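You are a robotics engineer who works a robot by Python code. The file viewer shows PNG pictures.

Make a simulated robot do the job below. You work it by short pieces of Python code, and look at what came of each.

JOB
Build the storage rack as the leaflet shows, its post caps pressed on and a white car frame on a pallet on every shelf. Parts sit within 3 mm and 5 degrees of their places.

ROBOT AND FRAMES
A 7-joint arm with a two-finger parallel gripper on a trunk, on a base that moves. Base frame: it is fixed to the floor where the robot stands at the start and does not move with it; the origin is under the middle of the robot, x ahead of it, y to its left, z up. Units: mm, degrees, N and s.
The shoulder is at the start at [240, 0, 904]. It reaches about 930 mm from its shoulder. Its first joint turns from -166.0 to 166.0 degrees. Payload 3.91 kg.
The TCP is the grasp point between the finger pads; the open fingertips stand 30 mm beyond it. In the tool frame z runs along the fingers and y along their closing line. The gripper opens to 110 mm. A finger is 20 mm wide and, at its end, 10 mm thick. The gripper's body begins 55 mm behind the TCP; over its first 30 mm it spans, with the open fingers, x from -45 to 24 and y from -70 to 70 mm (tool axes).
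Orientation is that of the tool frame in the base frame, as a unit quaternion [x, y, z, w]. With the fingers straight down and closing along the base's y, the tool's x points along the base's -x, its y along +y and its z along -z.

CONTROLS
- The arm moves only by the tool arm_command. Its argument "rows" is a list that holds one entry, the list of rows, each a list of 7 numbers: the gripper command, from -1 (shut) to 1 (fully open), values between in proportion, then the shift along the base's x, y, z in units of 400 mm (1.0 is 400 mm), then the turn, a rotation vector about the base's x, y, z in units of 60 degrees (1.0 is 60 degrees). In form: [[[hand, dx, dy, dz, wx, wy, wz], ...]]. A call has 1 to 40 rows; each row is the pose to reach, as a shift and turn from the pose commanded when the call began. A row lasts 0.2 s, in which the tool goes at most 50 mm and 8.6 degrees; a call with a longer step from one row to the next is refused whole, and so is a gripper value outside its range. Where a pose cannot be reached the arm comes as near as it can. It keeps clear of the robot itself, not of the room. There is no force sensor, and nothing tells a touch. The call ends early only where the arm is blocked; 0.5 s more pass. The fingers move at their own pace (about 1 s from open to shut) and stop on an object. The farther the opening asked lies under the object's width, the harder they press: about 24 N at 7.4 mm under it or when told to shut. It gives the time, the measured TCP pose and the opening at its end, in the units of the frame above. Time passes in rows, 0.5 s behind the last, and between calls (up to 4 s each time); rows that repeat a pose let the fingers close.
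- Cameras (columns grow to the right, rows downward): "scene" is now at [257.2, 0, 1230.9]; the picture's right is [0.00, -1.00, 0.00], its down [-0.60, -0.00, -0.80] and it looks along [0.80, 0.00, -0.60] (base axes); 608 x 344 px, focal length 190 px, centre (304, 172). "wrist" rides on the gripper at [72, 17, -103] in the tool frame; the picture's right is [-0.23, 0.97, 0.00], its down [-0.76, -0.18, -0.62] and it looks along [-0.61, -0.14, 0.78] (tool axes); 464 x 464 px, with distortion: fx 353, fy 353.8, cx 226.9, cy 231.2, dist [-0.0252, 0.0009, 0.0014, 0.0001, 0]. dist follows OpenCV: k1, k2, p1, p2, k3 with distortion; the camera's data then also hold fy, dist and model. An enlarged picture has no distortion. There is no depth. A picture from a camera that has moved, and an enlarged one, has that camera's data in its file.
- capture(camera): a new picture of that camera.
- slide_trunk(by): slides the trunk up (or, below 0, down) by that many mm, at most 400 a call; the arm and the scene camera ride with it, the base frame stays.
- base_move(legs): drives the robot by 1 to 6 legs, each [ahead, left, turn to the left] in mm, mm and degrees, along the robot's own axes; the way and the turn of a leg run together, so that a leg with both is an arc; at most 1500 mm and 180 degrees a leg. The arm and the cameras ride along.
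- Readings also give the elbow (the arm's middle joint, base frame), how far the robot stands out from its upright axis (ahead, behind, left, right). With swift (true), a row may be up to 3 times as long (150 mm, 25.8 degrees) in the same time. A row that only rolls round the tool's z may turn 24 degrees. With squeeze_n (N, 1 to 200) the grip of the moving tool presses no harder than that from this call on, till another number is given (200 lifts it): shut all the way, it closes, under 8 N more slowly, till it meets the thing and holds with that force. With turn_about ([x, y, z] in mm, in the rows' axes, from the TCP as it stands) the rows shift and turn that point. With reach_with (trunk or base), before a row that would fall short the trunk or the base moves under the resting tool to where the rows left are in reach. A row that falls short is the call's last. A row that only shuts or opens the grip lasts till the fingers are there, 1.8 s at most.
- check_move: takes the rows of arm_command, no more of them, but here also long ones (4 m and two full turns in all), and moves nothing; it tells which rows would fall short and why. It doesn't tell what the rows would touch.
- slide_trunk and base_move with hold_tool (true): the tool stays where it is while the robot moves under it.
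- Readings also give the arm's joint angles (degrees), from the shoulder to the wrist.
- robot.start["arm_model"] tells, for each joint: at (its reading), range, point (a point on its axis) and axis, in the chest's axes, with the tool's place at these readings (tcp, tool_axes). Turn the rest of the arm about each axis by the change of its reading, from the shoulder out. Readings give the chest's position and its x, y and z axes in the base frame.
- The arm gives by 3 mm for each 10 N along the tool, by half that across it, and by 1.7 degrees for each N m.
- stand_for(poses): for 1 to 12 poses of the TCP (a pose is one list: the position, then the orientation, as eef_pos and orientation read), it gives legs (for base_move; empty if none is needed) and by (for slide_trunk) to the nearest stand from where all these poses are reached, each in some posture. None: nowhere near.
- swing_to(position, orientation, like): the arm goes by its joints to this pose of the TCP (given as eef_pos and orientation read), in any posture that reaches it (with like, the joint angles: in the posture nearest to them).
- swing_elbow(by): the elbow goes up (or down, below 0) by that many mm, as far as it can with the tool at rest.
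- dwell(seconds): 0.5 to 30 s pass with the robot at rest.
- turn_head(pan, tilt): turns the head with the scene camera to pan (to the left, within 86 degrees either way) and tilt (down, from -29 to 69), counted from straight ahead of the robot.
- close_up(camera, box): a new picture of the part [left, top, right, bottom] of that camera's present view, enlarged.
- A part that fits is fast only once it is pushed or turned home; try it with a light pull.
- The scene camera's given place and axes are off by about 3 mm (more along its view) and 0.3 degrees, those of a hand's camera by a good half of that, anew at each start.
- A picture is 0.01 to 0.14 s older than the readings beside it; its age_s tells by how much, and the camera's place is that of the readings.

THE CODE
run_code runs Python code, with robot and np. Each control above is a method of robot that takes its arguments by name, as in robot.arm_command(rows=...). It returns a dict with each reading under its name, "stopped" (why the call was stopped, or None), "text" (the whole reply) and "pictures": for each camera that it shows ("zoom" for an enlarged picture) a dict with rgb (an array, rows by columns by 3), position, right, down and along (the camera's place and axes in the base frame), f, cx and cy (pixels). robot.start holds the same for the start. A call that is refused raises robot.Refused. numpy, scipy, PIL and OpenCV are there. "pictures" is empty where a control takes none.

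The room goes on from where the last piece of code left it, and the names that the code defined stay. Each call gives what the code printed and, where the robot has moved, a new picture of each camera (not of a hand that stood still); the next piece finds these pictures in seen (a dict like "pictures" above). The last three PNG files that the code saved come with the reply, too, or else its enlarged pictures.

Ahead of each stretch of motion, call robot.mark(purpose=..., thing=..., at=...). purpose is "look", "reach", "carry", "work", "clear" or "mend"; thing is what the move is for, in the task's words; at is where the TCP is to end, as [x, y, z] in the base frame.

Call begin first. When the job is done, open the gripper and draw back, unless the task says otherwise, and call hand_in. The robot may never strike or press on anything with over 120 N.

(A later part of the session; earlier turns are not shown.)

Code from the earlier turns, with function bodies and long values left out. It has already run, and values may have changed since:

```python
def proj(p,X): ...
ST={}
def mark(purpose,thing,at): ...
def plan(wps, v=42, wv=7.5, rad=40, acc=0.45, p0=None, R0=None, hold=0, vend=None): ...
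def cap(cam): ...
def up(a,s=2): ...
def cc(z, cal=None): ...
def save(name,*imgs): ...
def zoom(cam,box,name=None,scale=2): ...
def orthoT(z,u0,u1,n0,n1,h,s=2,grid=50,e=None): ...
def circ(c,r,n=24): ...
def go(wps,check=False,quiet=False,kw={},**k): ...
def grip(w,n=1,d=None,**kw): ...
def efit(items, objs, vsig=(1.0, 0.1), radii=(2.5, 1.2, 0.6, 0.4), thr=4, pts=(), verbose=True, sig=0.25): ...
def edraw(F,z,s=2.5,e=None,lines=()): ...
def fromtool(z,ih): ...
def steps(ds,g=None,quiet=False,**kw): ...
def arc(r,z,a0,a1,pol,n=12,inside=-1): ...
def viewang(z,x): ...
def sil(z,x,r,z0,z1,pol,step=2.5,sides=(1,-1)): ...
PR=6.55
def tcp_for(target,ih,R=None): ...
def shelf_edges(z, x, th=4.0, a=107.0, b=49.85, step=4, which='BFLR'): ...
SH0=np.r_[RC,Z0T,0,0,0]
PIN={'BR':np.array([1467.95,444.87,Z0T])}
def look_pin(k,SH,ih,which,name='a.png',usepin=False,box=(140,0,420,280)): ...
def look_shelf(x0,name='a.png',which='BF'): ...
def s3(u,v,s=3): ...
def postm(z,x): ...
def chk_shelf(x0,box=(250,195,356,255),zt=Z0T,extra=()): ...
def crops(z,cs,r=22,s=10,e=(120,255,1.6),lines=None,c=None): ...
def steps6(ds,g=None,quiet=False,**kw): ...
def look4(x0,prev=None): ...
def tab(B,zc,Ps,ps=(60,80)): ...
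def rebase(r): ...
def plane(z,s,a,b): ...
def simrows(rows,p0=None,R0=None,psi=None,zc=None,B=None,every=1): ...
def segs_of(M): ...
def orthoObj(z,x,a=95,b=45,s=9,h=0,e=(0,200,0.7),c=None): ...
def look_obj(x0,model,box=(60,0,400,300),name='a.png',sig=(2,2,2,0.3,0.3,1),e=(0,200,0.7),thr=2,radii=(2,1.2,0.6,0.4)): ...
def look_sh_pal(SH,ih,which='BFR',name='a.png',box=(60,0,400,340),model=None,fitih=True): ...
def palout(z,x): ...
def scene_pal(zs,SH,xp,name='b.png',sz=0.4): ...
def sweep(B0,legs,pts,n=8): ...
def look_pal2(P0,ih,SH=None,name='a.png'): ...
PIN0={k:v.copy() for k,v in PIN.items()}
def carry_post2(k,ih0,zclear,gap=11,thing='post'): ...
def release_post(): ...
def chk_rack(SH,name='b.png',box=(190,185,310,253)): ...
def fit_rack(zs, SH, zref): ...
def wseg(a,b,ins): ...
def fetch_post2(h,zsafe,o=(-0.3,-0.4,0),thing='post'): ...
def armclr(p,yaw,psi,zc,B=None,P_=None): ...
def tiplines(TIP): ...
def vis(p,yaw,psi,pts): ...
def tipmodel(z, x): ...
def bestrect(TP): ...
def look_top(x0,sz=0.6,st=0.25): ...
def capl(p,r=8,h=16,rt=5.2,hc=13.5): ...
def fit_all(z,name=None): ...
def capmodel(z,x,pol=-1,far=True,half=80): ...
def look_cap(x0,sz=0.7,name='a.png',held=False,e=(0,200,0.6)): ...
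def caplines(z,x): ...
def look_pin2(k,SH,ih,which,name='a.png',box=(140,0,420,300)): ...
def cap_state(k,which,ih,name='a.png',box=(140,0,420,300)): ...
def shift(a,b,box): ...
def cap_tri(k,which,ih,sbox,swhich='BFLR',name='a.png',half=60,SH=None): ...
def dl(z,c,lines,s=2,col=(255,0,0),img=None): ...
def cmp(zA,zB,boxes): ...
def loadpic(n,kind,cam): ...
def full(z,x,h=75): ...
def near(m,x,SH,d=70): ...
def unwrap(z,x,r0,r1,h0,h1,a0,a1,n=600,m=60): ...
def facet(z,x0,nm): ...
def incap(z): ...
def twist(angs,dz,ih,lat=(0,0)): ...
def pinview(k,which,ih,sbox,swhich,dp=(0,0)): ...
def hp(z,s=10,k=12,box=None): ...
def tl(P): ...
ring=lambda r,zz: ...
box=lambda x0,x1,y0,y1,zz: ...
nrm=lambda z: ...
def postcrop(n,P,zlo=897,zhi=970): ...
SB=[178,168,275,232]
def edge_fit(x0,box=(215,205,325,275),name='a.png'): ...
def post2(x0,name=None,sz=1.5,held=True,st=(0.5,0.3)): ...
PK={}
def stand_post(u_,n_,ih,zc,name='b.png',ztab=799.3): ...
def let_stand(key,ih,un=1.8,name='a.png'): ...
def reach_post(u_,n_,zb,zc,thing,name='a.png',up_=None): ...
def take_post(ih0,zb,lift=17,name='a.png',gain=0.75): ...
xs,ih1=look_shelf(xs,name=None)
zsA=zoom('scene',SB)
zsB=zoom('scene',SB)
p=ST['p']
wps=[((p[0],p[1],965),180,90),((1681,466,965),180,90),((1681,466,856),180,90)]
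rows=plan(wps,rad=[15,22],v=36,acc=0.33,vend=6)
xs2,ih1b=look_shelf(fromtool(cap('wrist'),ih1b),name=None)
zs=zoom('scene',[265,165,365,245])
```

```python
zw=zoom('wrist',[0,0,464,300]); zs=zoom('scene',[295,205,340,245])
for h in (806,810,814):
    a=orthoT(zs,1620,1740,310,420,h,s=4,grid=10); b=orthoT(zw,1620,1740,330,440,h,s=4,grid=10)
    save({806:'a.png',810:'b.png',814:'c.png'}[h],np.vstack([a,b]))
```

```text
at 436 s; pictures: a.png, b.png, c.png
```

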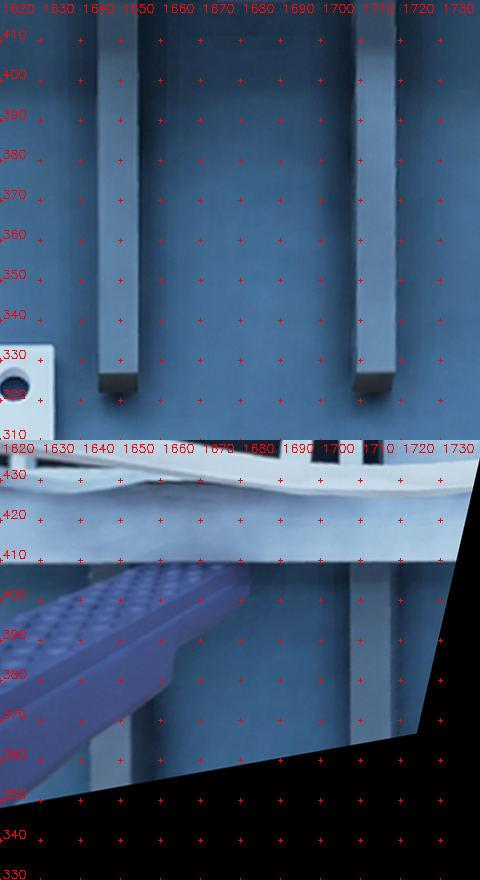

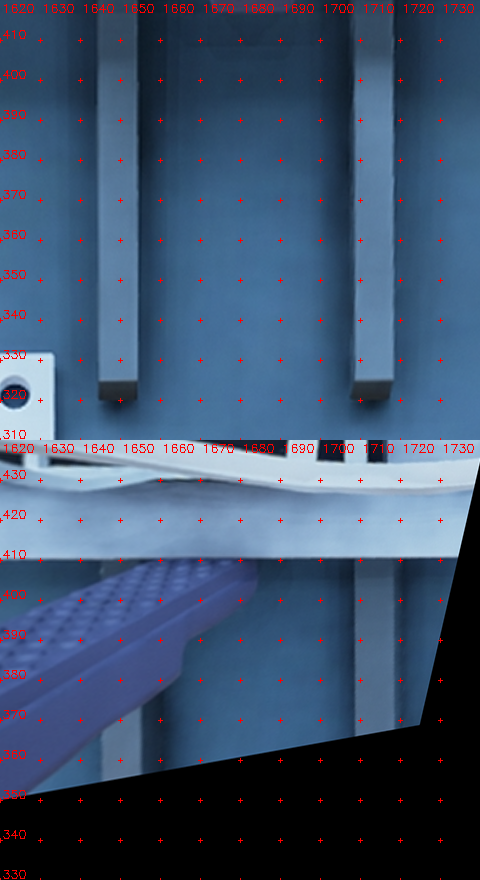

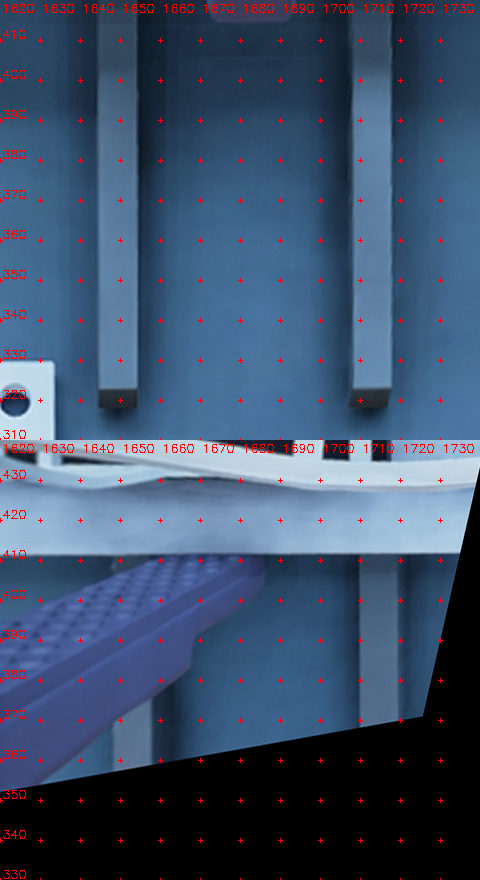

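```python
e0=(ST['p']+ST['pe'])/2
steps([(0,0,-7),(0,0,-13),(0,0,-17.5),(0,0,-20.8)])
print((ST['p']+ST['pe'])/2-e0)
X1,ih1b=look_shelf(fromtool(cap('wrist'),ih1b),name=None)
zs=zoom('scene',[280,175,355,230]); save('b.png',up(zs['rgb'],2))
```

```text
t 436.8 p [1680.68  467.1   837.05] eef [1680.11  465.78  837.2 ] yaw 179.98 zaxis deg [0.25 0.01] w 99.4 | q [-49.  89. 100. 111.  94.  81.  29.] elb [1387.  265. 1099.] chest z 1112.7 stopped None
   meas-cmd [-1.76 -0.86 -0.29] eef-cmd [-2.33 -2.18 -0.14] rot [ 0.02 -0.34  0.32]
[ -0.27   0.3  -19.62]
shelf [1680.45  467.08  813.46    0.1     0.28    0.06] in tool [-0.32  0.02 23.59] 78/80
at 437 s; pictures: scene, wrist, b.png
```

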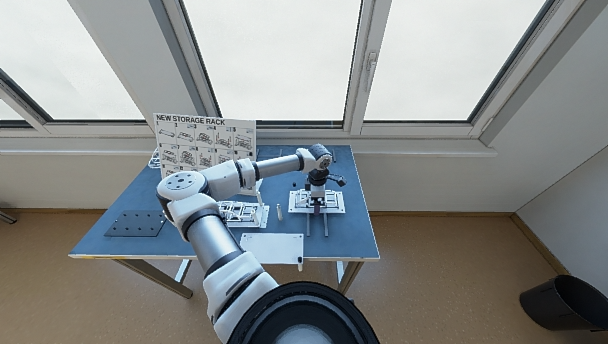

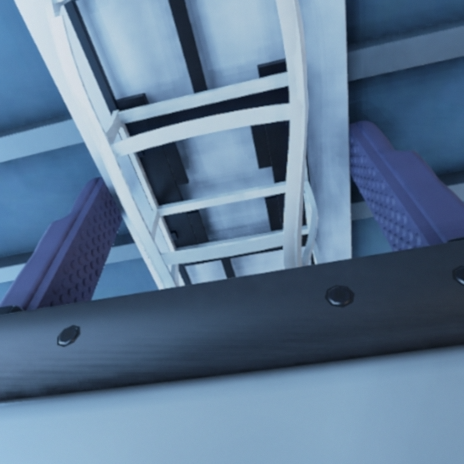

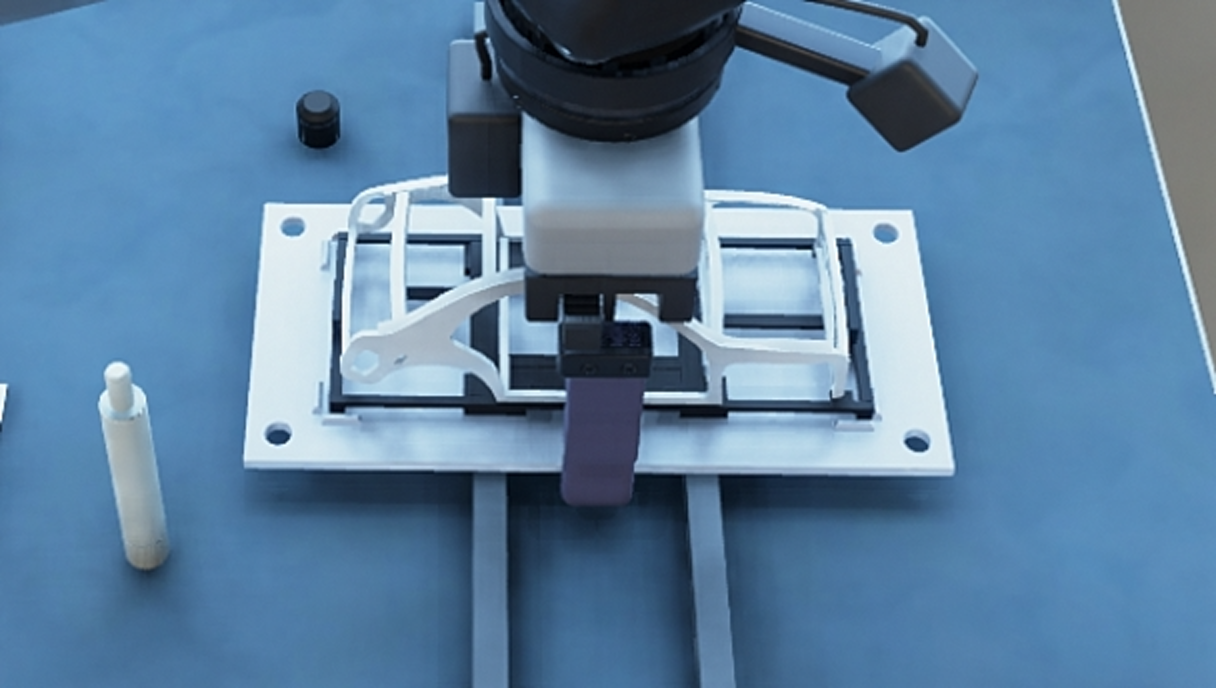

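```python
mark('clear','middle shelf',ST['p']+[0,0,90])
grip(110,d=np.array([0,0,0.6]))
X1,t=look_shelf(X1,name=None)
p=ST['p']; u_,n_,zb=1468.0,444.9,815.6
mark('mend','lower back-right post',(u_,n_,zb+74.5))
wps=[((p[0],p[1],915),180,110),((p[0],p[1],958),180,90),((u_,n_,958),180,34),((u_,n_,zb+76),180,30)]
go(wps,rad=[5,25,14],vend=8,check=True)
x0=np.array([u_,n_,ST['p'][2]-((ST['p'][2]+ST['pe'][2])/2-zb),0,0,0])
ih0=post2(x0,'a.png',sz=0.3,held=False)
```

```text
grip 110 -> 110.0 None [1680.57  468.13  835.35]
shelf [1680.59  468.28  812.27    0.1     0.16    0.06] in tool [ 0.14 -0.15 23.08] 79/79
t 440.6 p [1467.44  445.94  891.43] eef [1468.8   444.93  891.6 ] yaw 179.89 zaxis deg [0.28 0.08] w 30.5 | q [-76.  91.  93. 110.  90.  86.  57.] elb [1298.  128. 1119.] chest z 1112.7 stopped None
   meas-cmd [-2.43  1.21 -2.77] eef-cmd [-1.07  0.2  -2.59] rot [ 0.1  -0.08  0.21]
post [1467.35  445.76  815.4     0.1    -0.27    0.  ] inl 60 78 bottom in tool [-0.46  0.29 76.03]
at 441 s; pictures: scene, wrist, a.png
```

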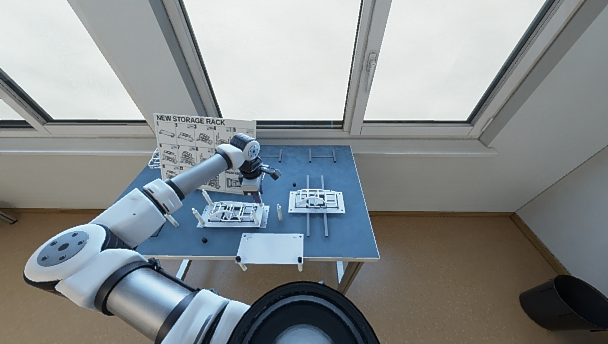

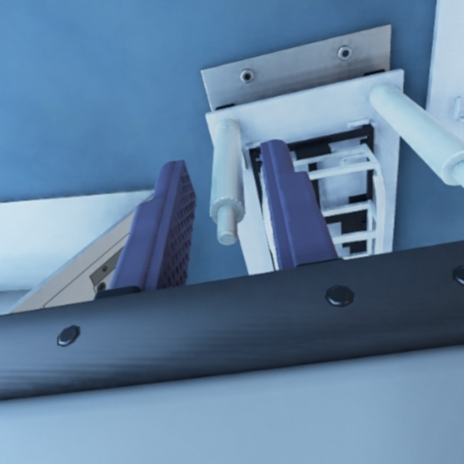

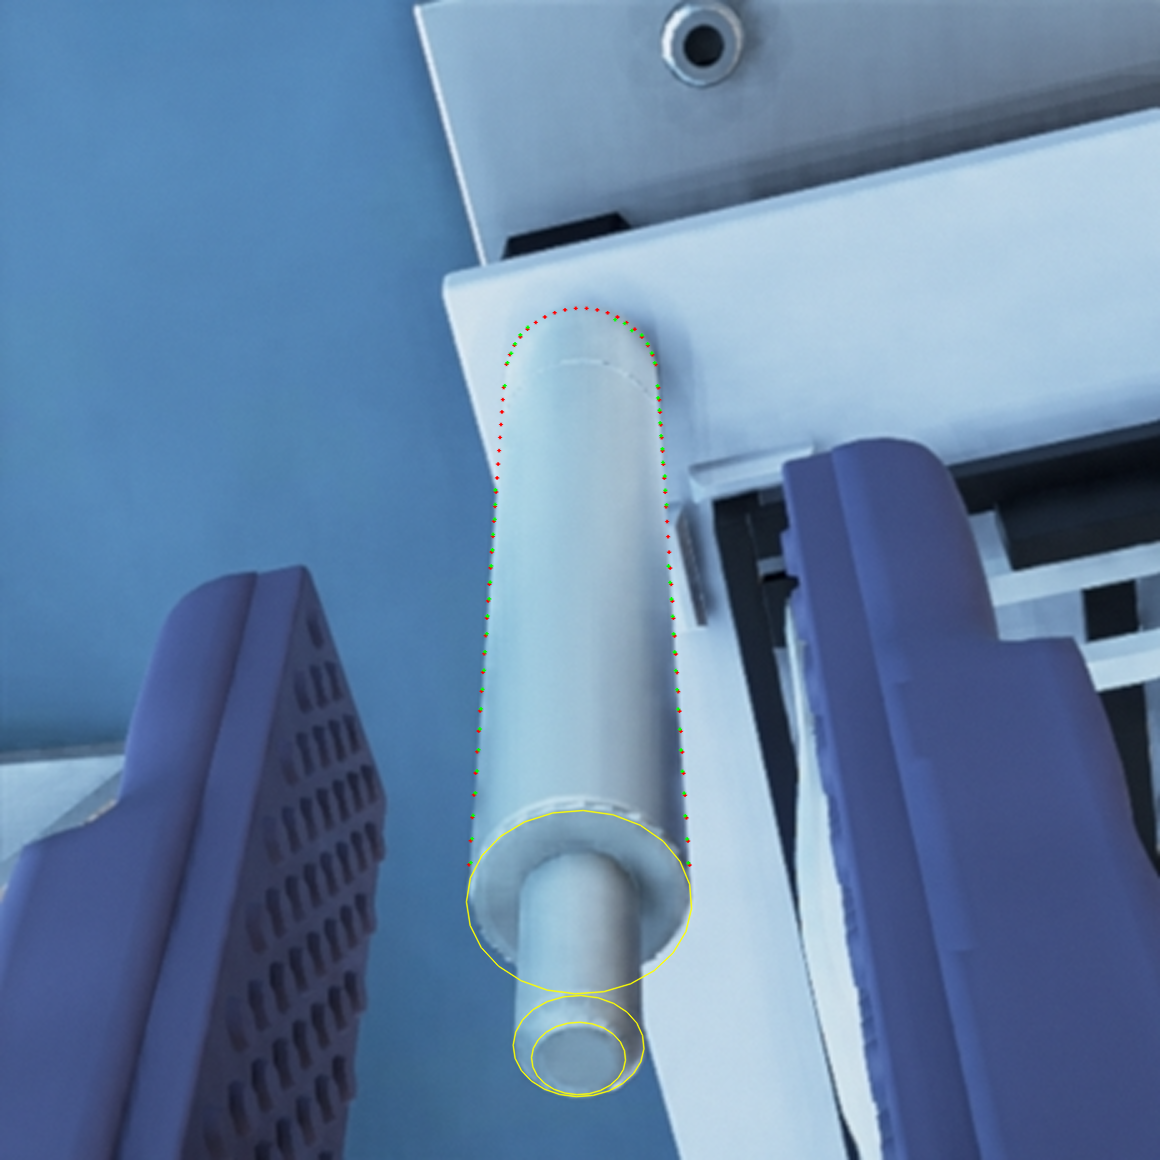

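```python
ihp=take_post(ih0,815.6,name=None)
stand_post(1535,472,ihp,922,ztab=799.8)
```

```text
grip 0 -> 12.4 None [1467.44  445.82  891.41]
post [1467.59  445.72  815.52    0.1    -0.02    0.  ] inl 34 52 bottom in tool [-0.22  0.1  75.89]
t 442.8 p [1467.76  441.99  909.59] eef [1467.89  442.82  909.3 ] yaw 179.81 zaxis deg [ 0.36 -0.06] w 12.4 | q [-76.  93.  92. 111.  88.  88.  56.] elb [1299.  124. 1127.] chest z 1112.7 stopped None
   meas-cmd [-2.11 -2.74 -1.61] eef-cmd [-1.98 -1.91 -1.89] rot [-0.04 -0.15  0.13]
from [1535.1   473.54  882.01] asked -7.720194932680579 went [ 0.34  0.6  -5.72] load [-1.68 -0.61  0.72] zaxis [-0.31  0.14]
at 446 s; pictures: scene, wrist, b.png
```

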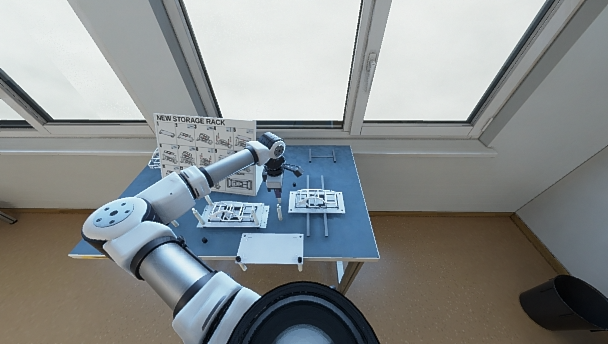

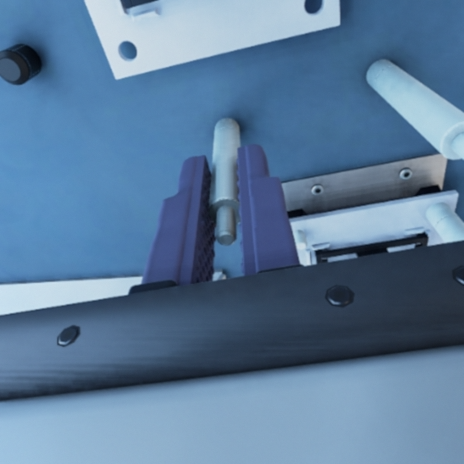

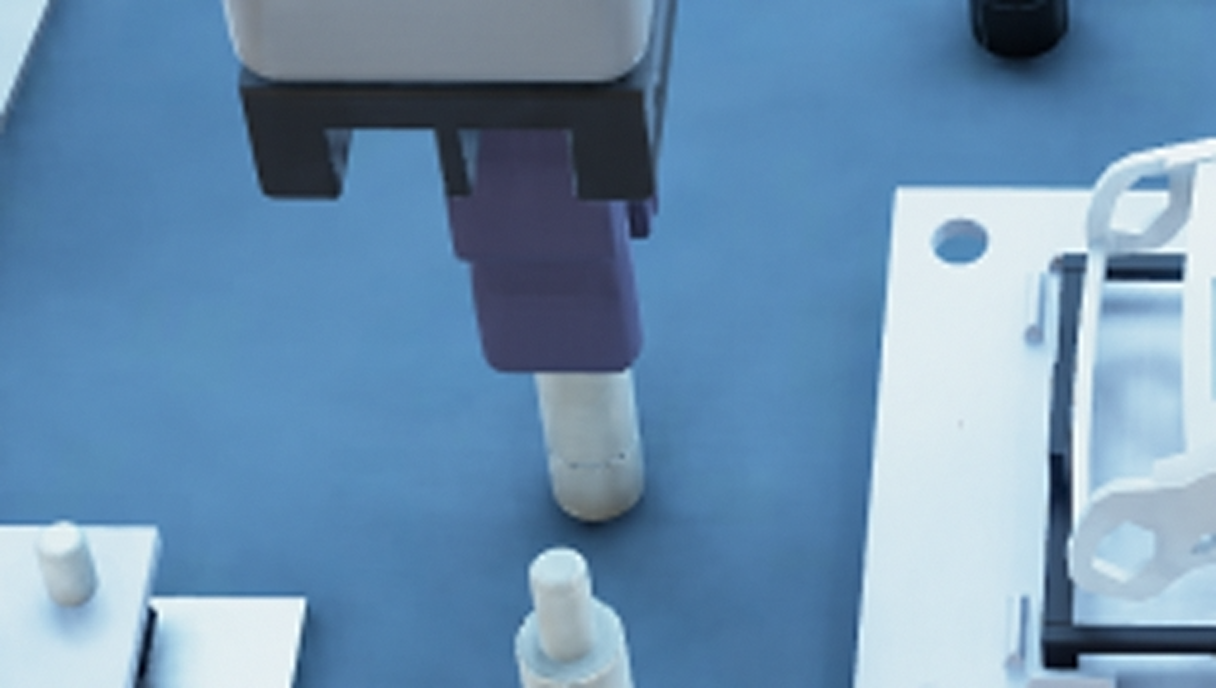

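```python
let_stand('b1',ihp,un=1.4,name=None)
zb1=zoom('wrist',[185,175,265,255])
ih0=reach_post(PK['f1'][0],PK['f1'][1],800.3,940,'parked front-row post')
zf1=zoom('wrist',[185,175,265,255]); save('b.png',up(zb1['rgb'],2),up(zf1['rgb'],2))
print(SH0); PIN2={k:v.copy() for k,v in PIN.items()}
```

```text
grip 30 -> 29.7 None [1535.86  474.38  875.71]
post [1535.23  474.55  799.68    0.05   -0.14   -0.  ] inl 75 78 bottom in tool [-0.28 -0.02 76.04]
b1 [1534.72  474.3   800.22]
t 449.0 p [1544.2   394.73  875.08] eef [1545.65  395.37  876.4 ] yaw 179.80 zaxis deg [-0.02 -0.32] w 29.7 | q [-74.  91.  96. 124.  92.  85.  42.] elb [1299.  132. 1114.] chest z 1113.7 stopped None
   meas-cmd [-3.89 -1.4  -1.48] eef-cmd [-2.44 -0.76 -0.16] rot [-0.24  0.12  0.34]
post [1545.13  394.83  799.54    0.06   -0.24   -0.  ] inl 73 78 bottom in tool [ 0.95 -0.52 75.55]
[1371.2   404.95  814.55    0.      0.      0.  ]
at 449 s; pictures: scene, wrist, a.png, b.png
```

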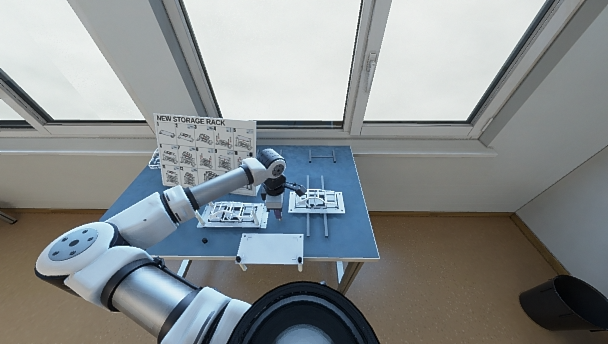

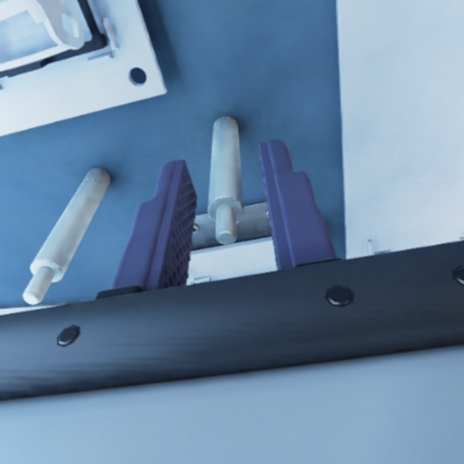

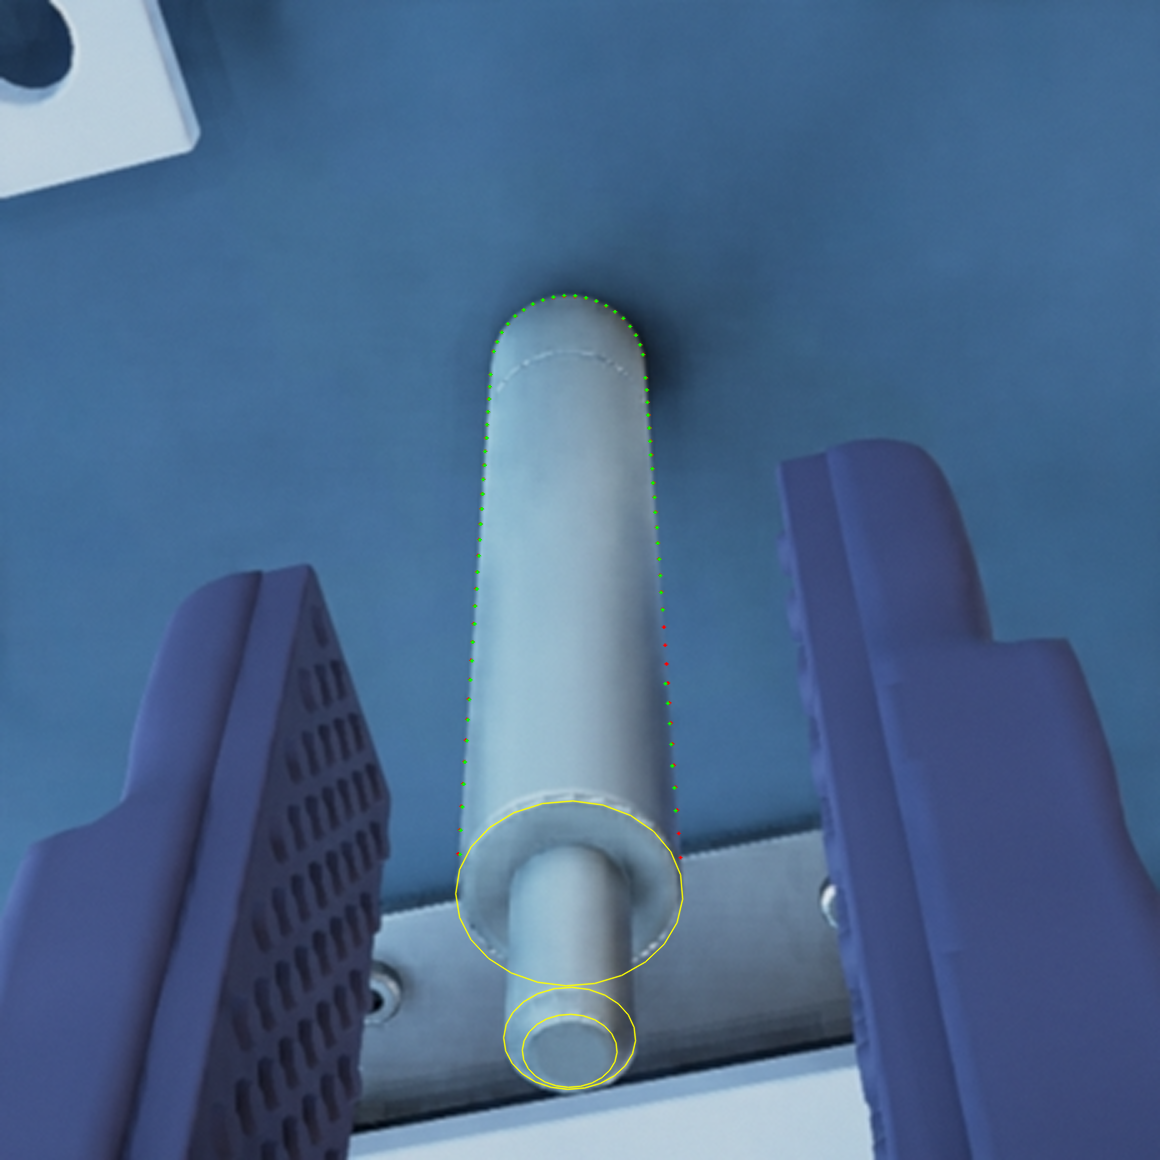

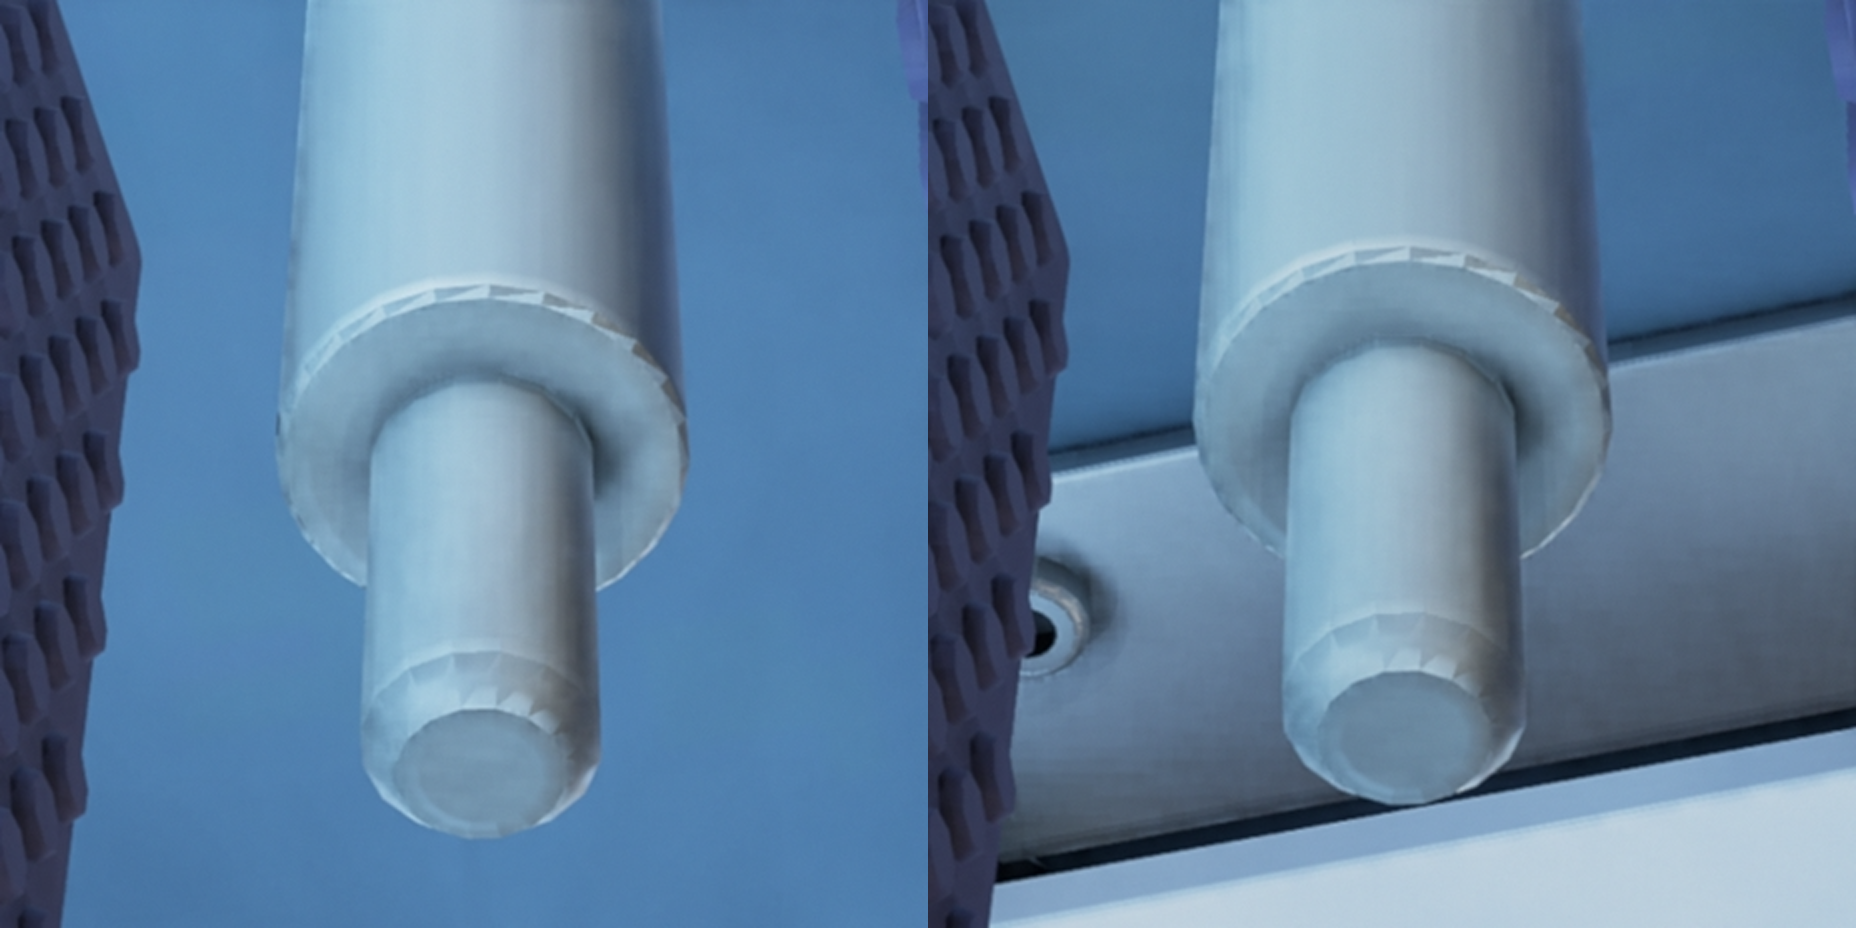

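```python
ihp=take_post(ih0,800.3,lift=0,name=None,gain=0.6)
PIN.update({k:v.copy() for k,v in PIN0.items()})
def to_pin(k,ih,zc,dz=1.0,gap=9,via=None):
    tg=tcp_for(PIN[k]+[0,0,dz+10.3+gap],ih); mark('mend','post',tg-[0,0,10.3+gap]); p=ST['p']
    wps=[((p[0],p[1],zc),180,0)]+([(via,180,0)] if via else [])+[((tg[0],tg[1],zc),180,0),(tg,180,0)]
    go(wps,rad=[min(20,zc-p[2]-10)]+([30] if via else [])+[min(12,zc-tg[2]-2)],check=True,vend=6)
to_pin('BR',ihp,926)
d,F=look_pin('BR',SH0,ihp,'BFR')
```

```text
grip 0 -> 11.7 None [1544.58  394.76  874.68]
post [1545.18  394.67  799.56    0.04   -0.02    0.  ] inl 45 52 bottom in tool [ 0.62 -0.3  75.12]
t 453.0 p [1470.2   445.18  908.31] eef [1470.41  443.7   908.8 ] yaw 179.77 zaxis deg [0.07 0.12] w 11.7 | q [-76.  92.  92. 111.  89.  88.  56.] elb [1297.  125. 1126.] chest z 1116.9 stopped None
   meas-cmd [-0.98 -1.09 -3.14] eef-cmd [-0.78 -2.57 -2.65] rot [-0.1   0.04  0.11]
inliers ['84/90'] pin [1468.    444.9   814.55]
need [ -3.02   0.66 -17.92]
at 453 s; pictures: scene, wrist, a.png
```

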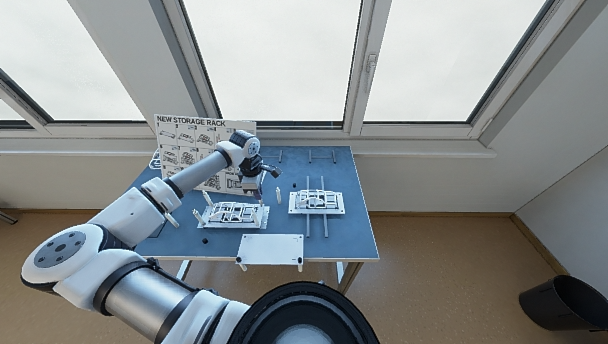

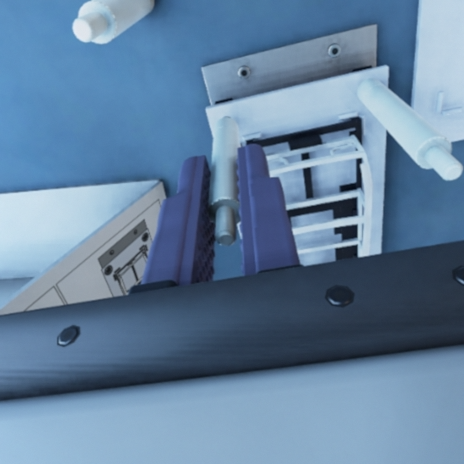

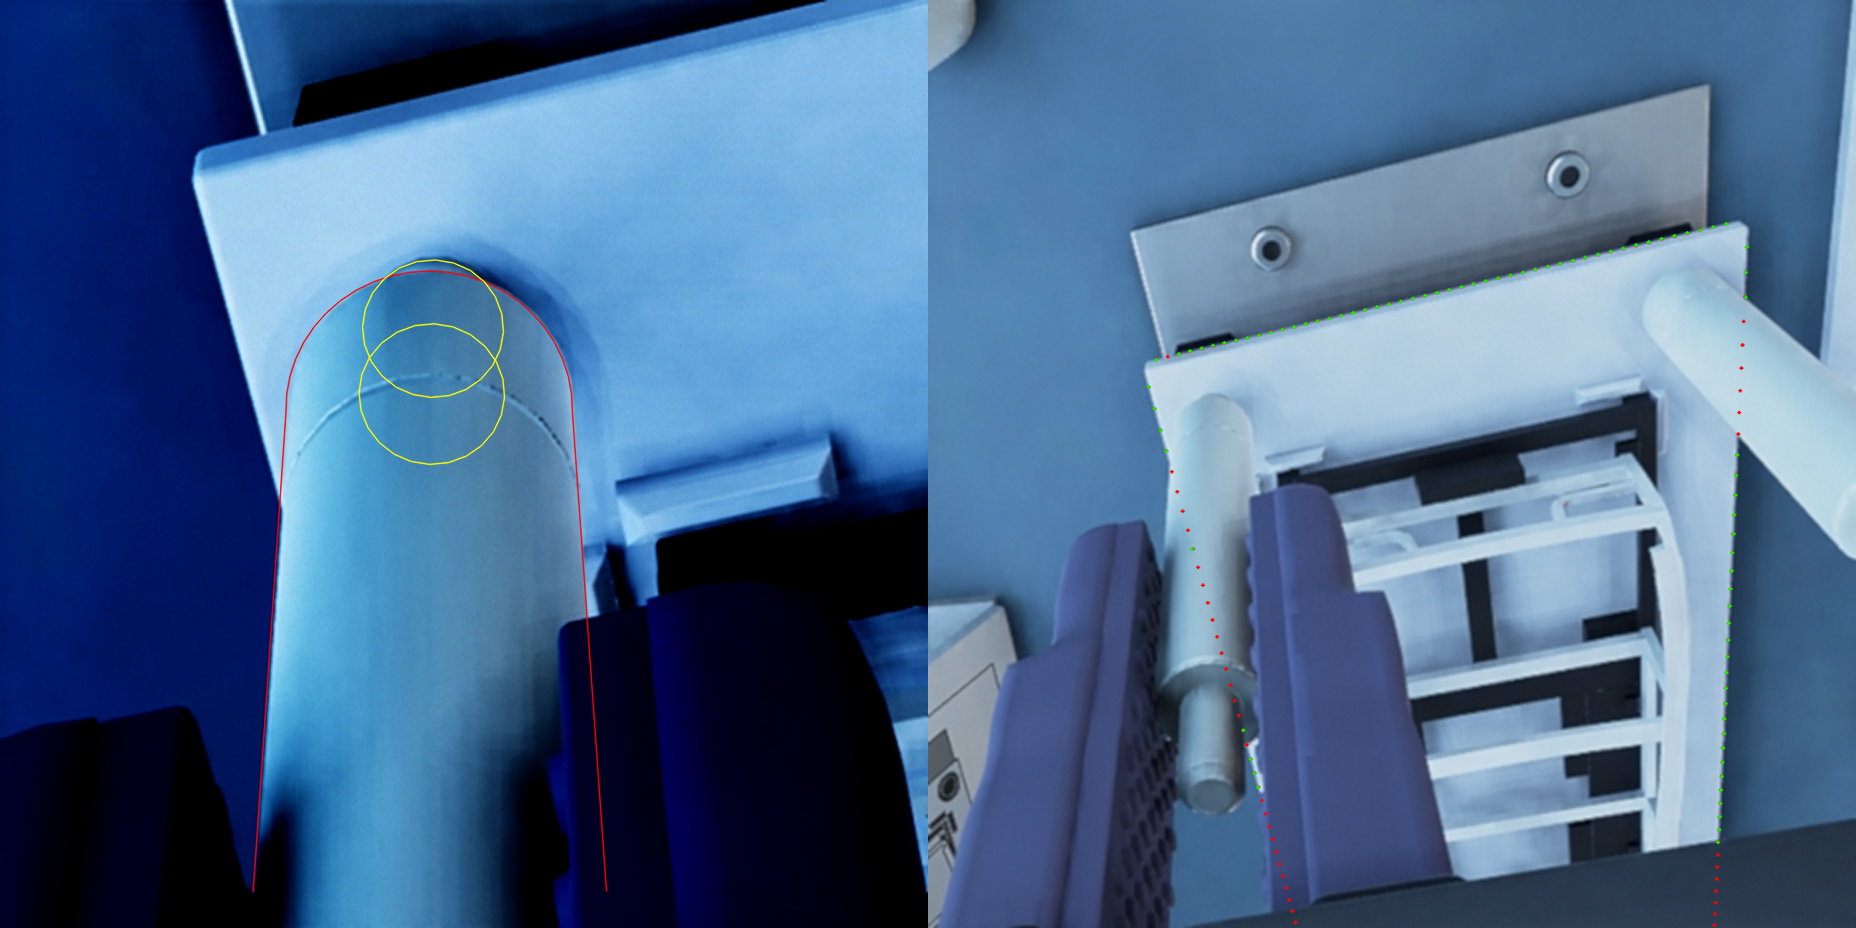

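```python
steps([(-2.4,0.4,-2.5),(-2.4,0.4,-4.4)],quiet=True)
d,F=look_pin('BR',SH0,ihp,'BFR')
def scene_post(k,SH,ih,which='FR',name='b.png',sbox=None):
    # post's foot against the shelf, from both cameras
    w0=cap('wrist'); x0=fromtool(w0,ih); x0[5]=0
    zw=zoom('wrist',(140,0,420,280)); zp=zoom('wrist',[135,70,320,255]); a,_=viewang(zp,x0)
    mw=sil(zp,x0,PR,1,30,0)+arc(PR,0,a-75,a+75,0,20)
    c=proj(cc(cap('scene')),x0[:3]+[0,0,4])[0]; z2=zoom('scene',[c[0]-16,c[1]-10,c[0]+16,c[1]+10]); a2,_=viewang(z2,x0)
    zs=zoom('scene',sbox or [178,178,275,238])
    ms=sil(z2,x0,PR,1,22,0,1.2)+arc(PR,0,a2-70,a2+70,0,16)
    F=efit([(zp,'p',mw),(zw,'sh',shelf_edges(zw,SH,which='BF'+k[1])),(zs,'sh',shelf_edges(zs,SH,which=which,step=2.5)),(z2,'p',ms)],
           {'p':(x0,[2,2,1.5,0.05,0.05,0.001]),'sh':(SH,[0.01]*6)},vsig=(1.5,0.12),radii=(3,1.5,0.8,0.4),thr=2,verbose=False)
    d=PIN[k]-F['p'][:3]; print('two-view need',d,[f'{(abs(e)<0.25).sum()}/{len(e)}' for e in F['_er']])
    if name: save(name,edraw(F,z2,2,lines=[circ(PIN[k],3.5),circ(PIN[k]+[0,0,10.3],2.4)]))
    return d,F
d2,F=scene_post('BR',SH0,ihp,which='BFLR')
```

```text
inliers ['87/91'] pin [1468.    444.9   814.55]
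need [ -0.02   0.22 -14.8 ]
two-view need [ -0.68   0.35 -15.33] ['18/29', '88/91', '226/260', '47/49']
at 454 s; pictures: scene, wrist, a.png, b.png
```

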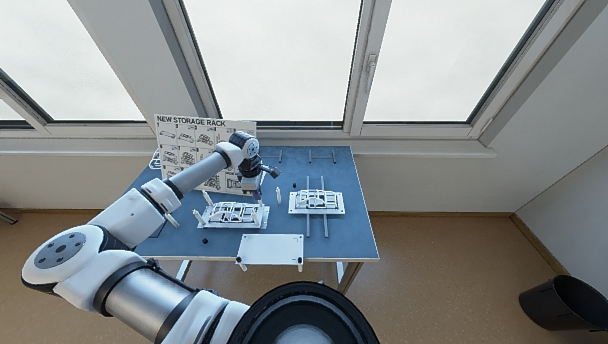

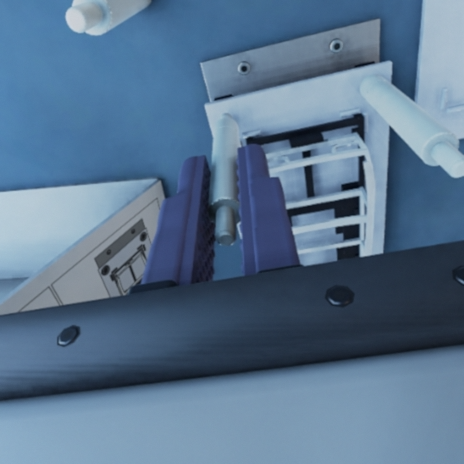

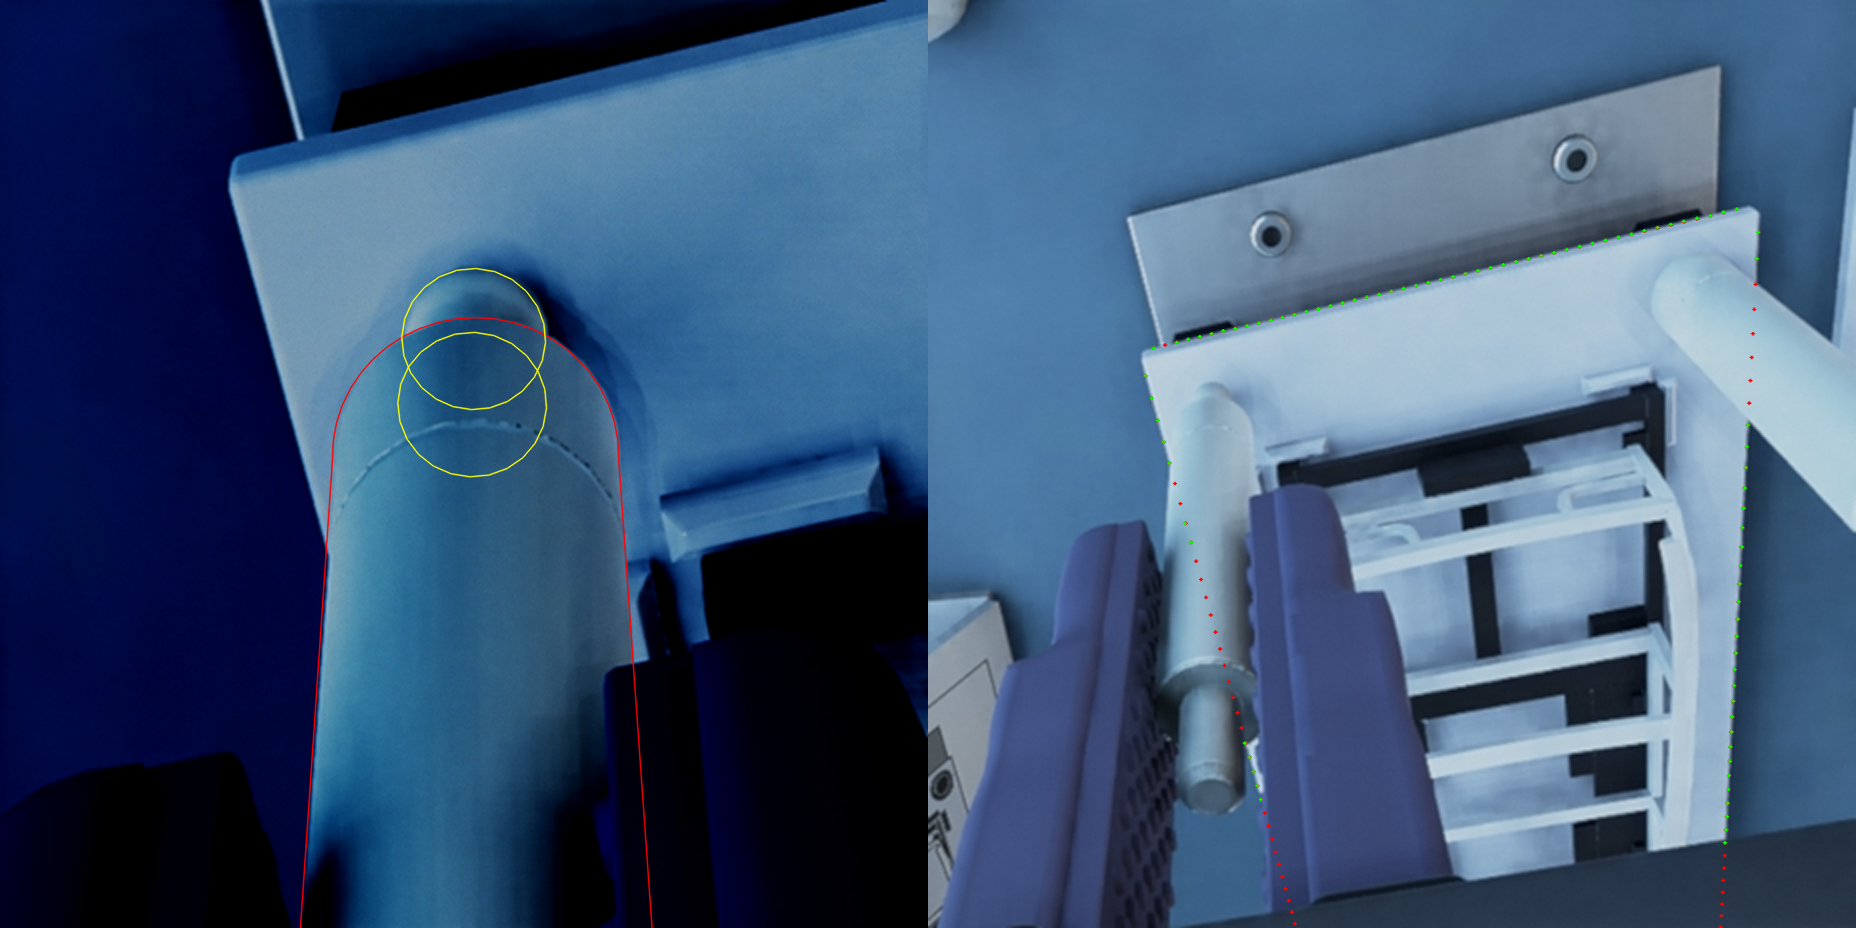

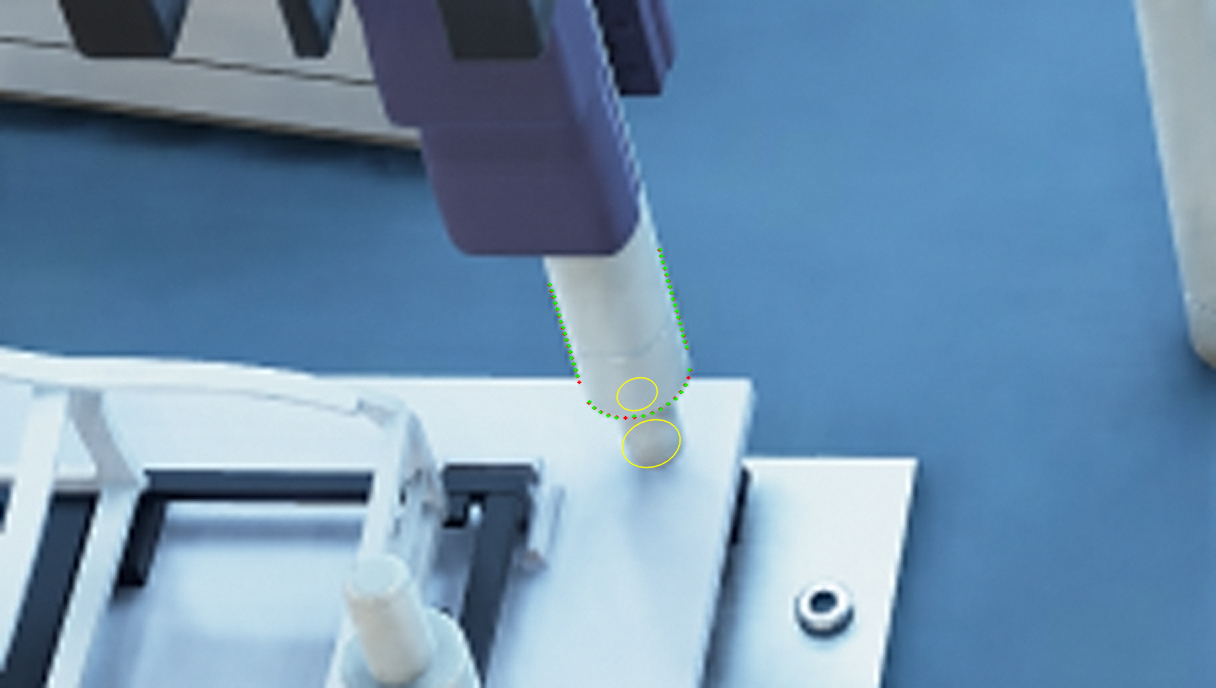

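```python
def put_on(k,SH,ih,d,which,swhich,push=2.2,sbox=None):
    L=-d[2]+push; m=int(np.ceil(L/4.4))
    steps([(d[0]*0.7,d[1]*0.7,-L*(j+1)/m) for j in range(m)])
    d1,F=look_pin(k,SH,ih,which,name=None); d2,F=scene_post(k,SH,ih,which=swhich,sbox=sbox); return d2
d2=put_on('BR',SH0,ihp,(d+d2)/2,'BFR','BFLR')
```

```text
t 454.7 p [1466.71  445.09  890.6 ] eef [1467.    444.98  891.3 ] yaw 179.85 zaxis deg [ 0.11 -0.07] w 11.7 | q [-76.  90.  94. 110.  91.  87.  57.] elb [1301.  128. 1120.] chest z 1117.0 stopped None
   meas-cmd [-1.83 -1.78  0.81] eef-cmd [-1.54 -1.89  1.51] rot [-0.3  -0.    0.19]
inliers ['81/85'] pin [1468.    444.9   814.55]
need [ 0.02 -0.33 -0.33]
two-view need [-0.53 -0.17 -0.82] ['21/32', '80/84', '227/261', '35/46']
at 455 s; pictures: scene, wrist, b.png
```

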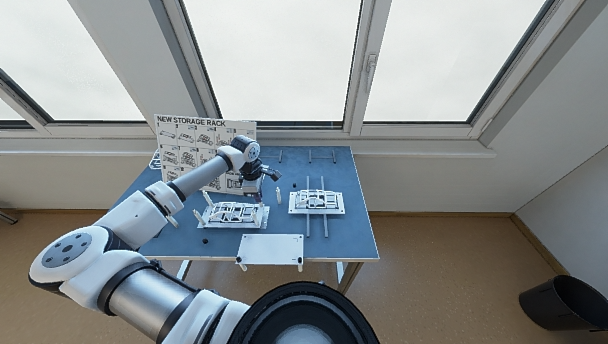

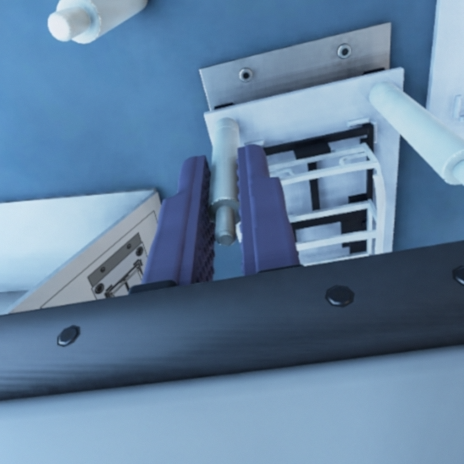

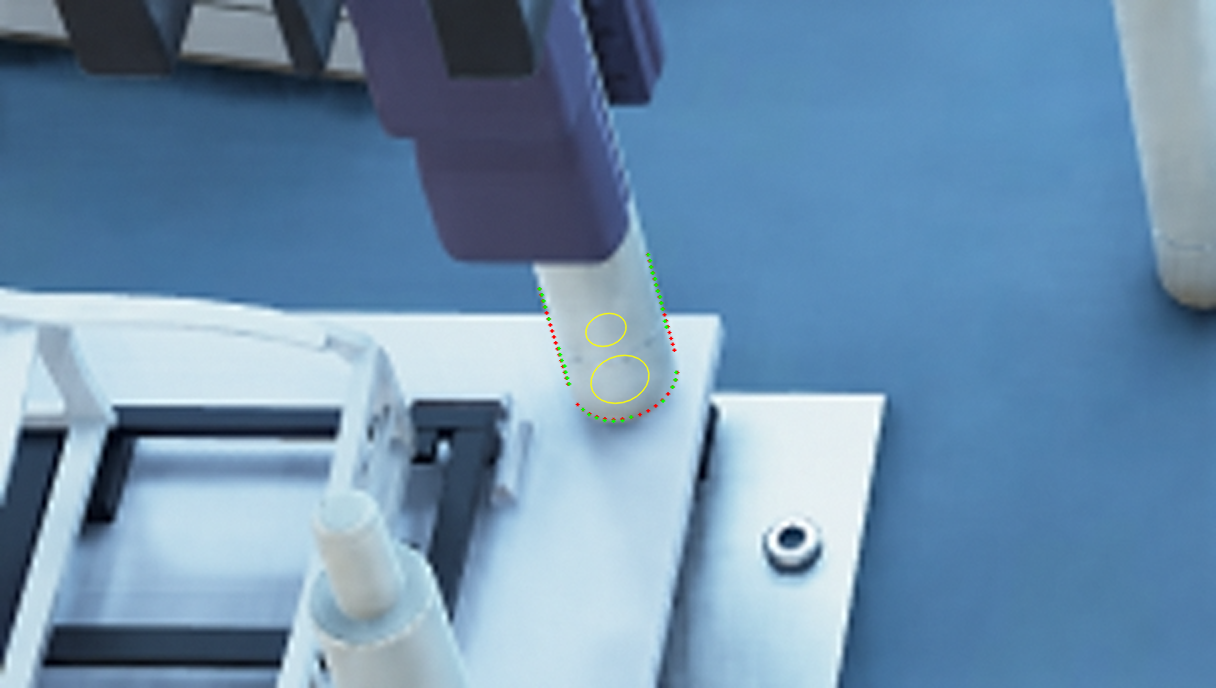

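```python
mark('clear','post',ST['p']+[0,0,60]); grip(30)
ih0=reach_post(1274.2,445.2,816.3,957,'lower back-left post')
```

```text
grip 30 -> 30.1 None [1465.91  445.98  889.34]
t 458.5 p [1274.92  444.15  889.65] eef [1275.9   445.14  890.2 ] yaw -179.71 zaxis deg [0.23 0.29] w 30.1 | q [-83.  88.  92.  88.  91.  88.  86.] elb [1289.   83. 1110.] chest z 1120.3 stopped None
   meas-cmd [-1.9  -1.95 -2.09] eef-cmd [-0.93 -0.96 -1.55] rot [-0.05 -0.19  0.47]
post [1273.37  444.39  815.97    0.13   -0.18   -0.  ] inl 65 78 bottom in tool [-1.84  0.12 73.68]
at 459 s; pictures: scene, wrist, a.png
```

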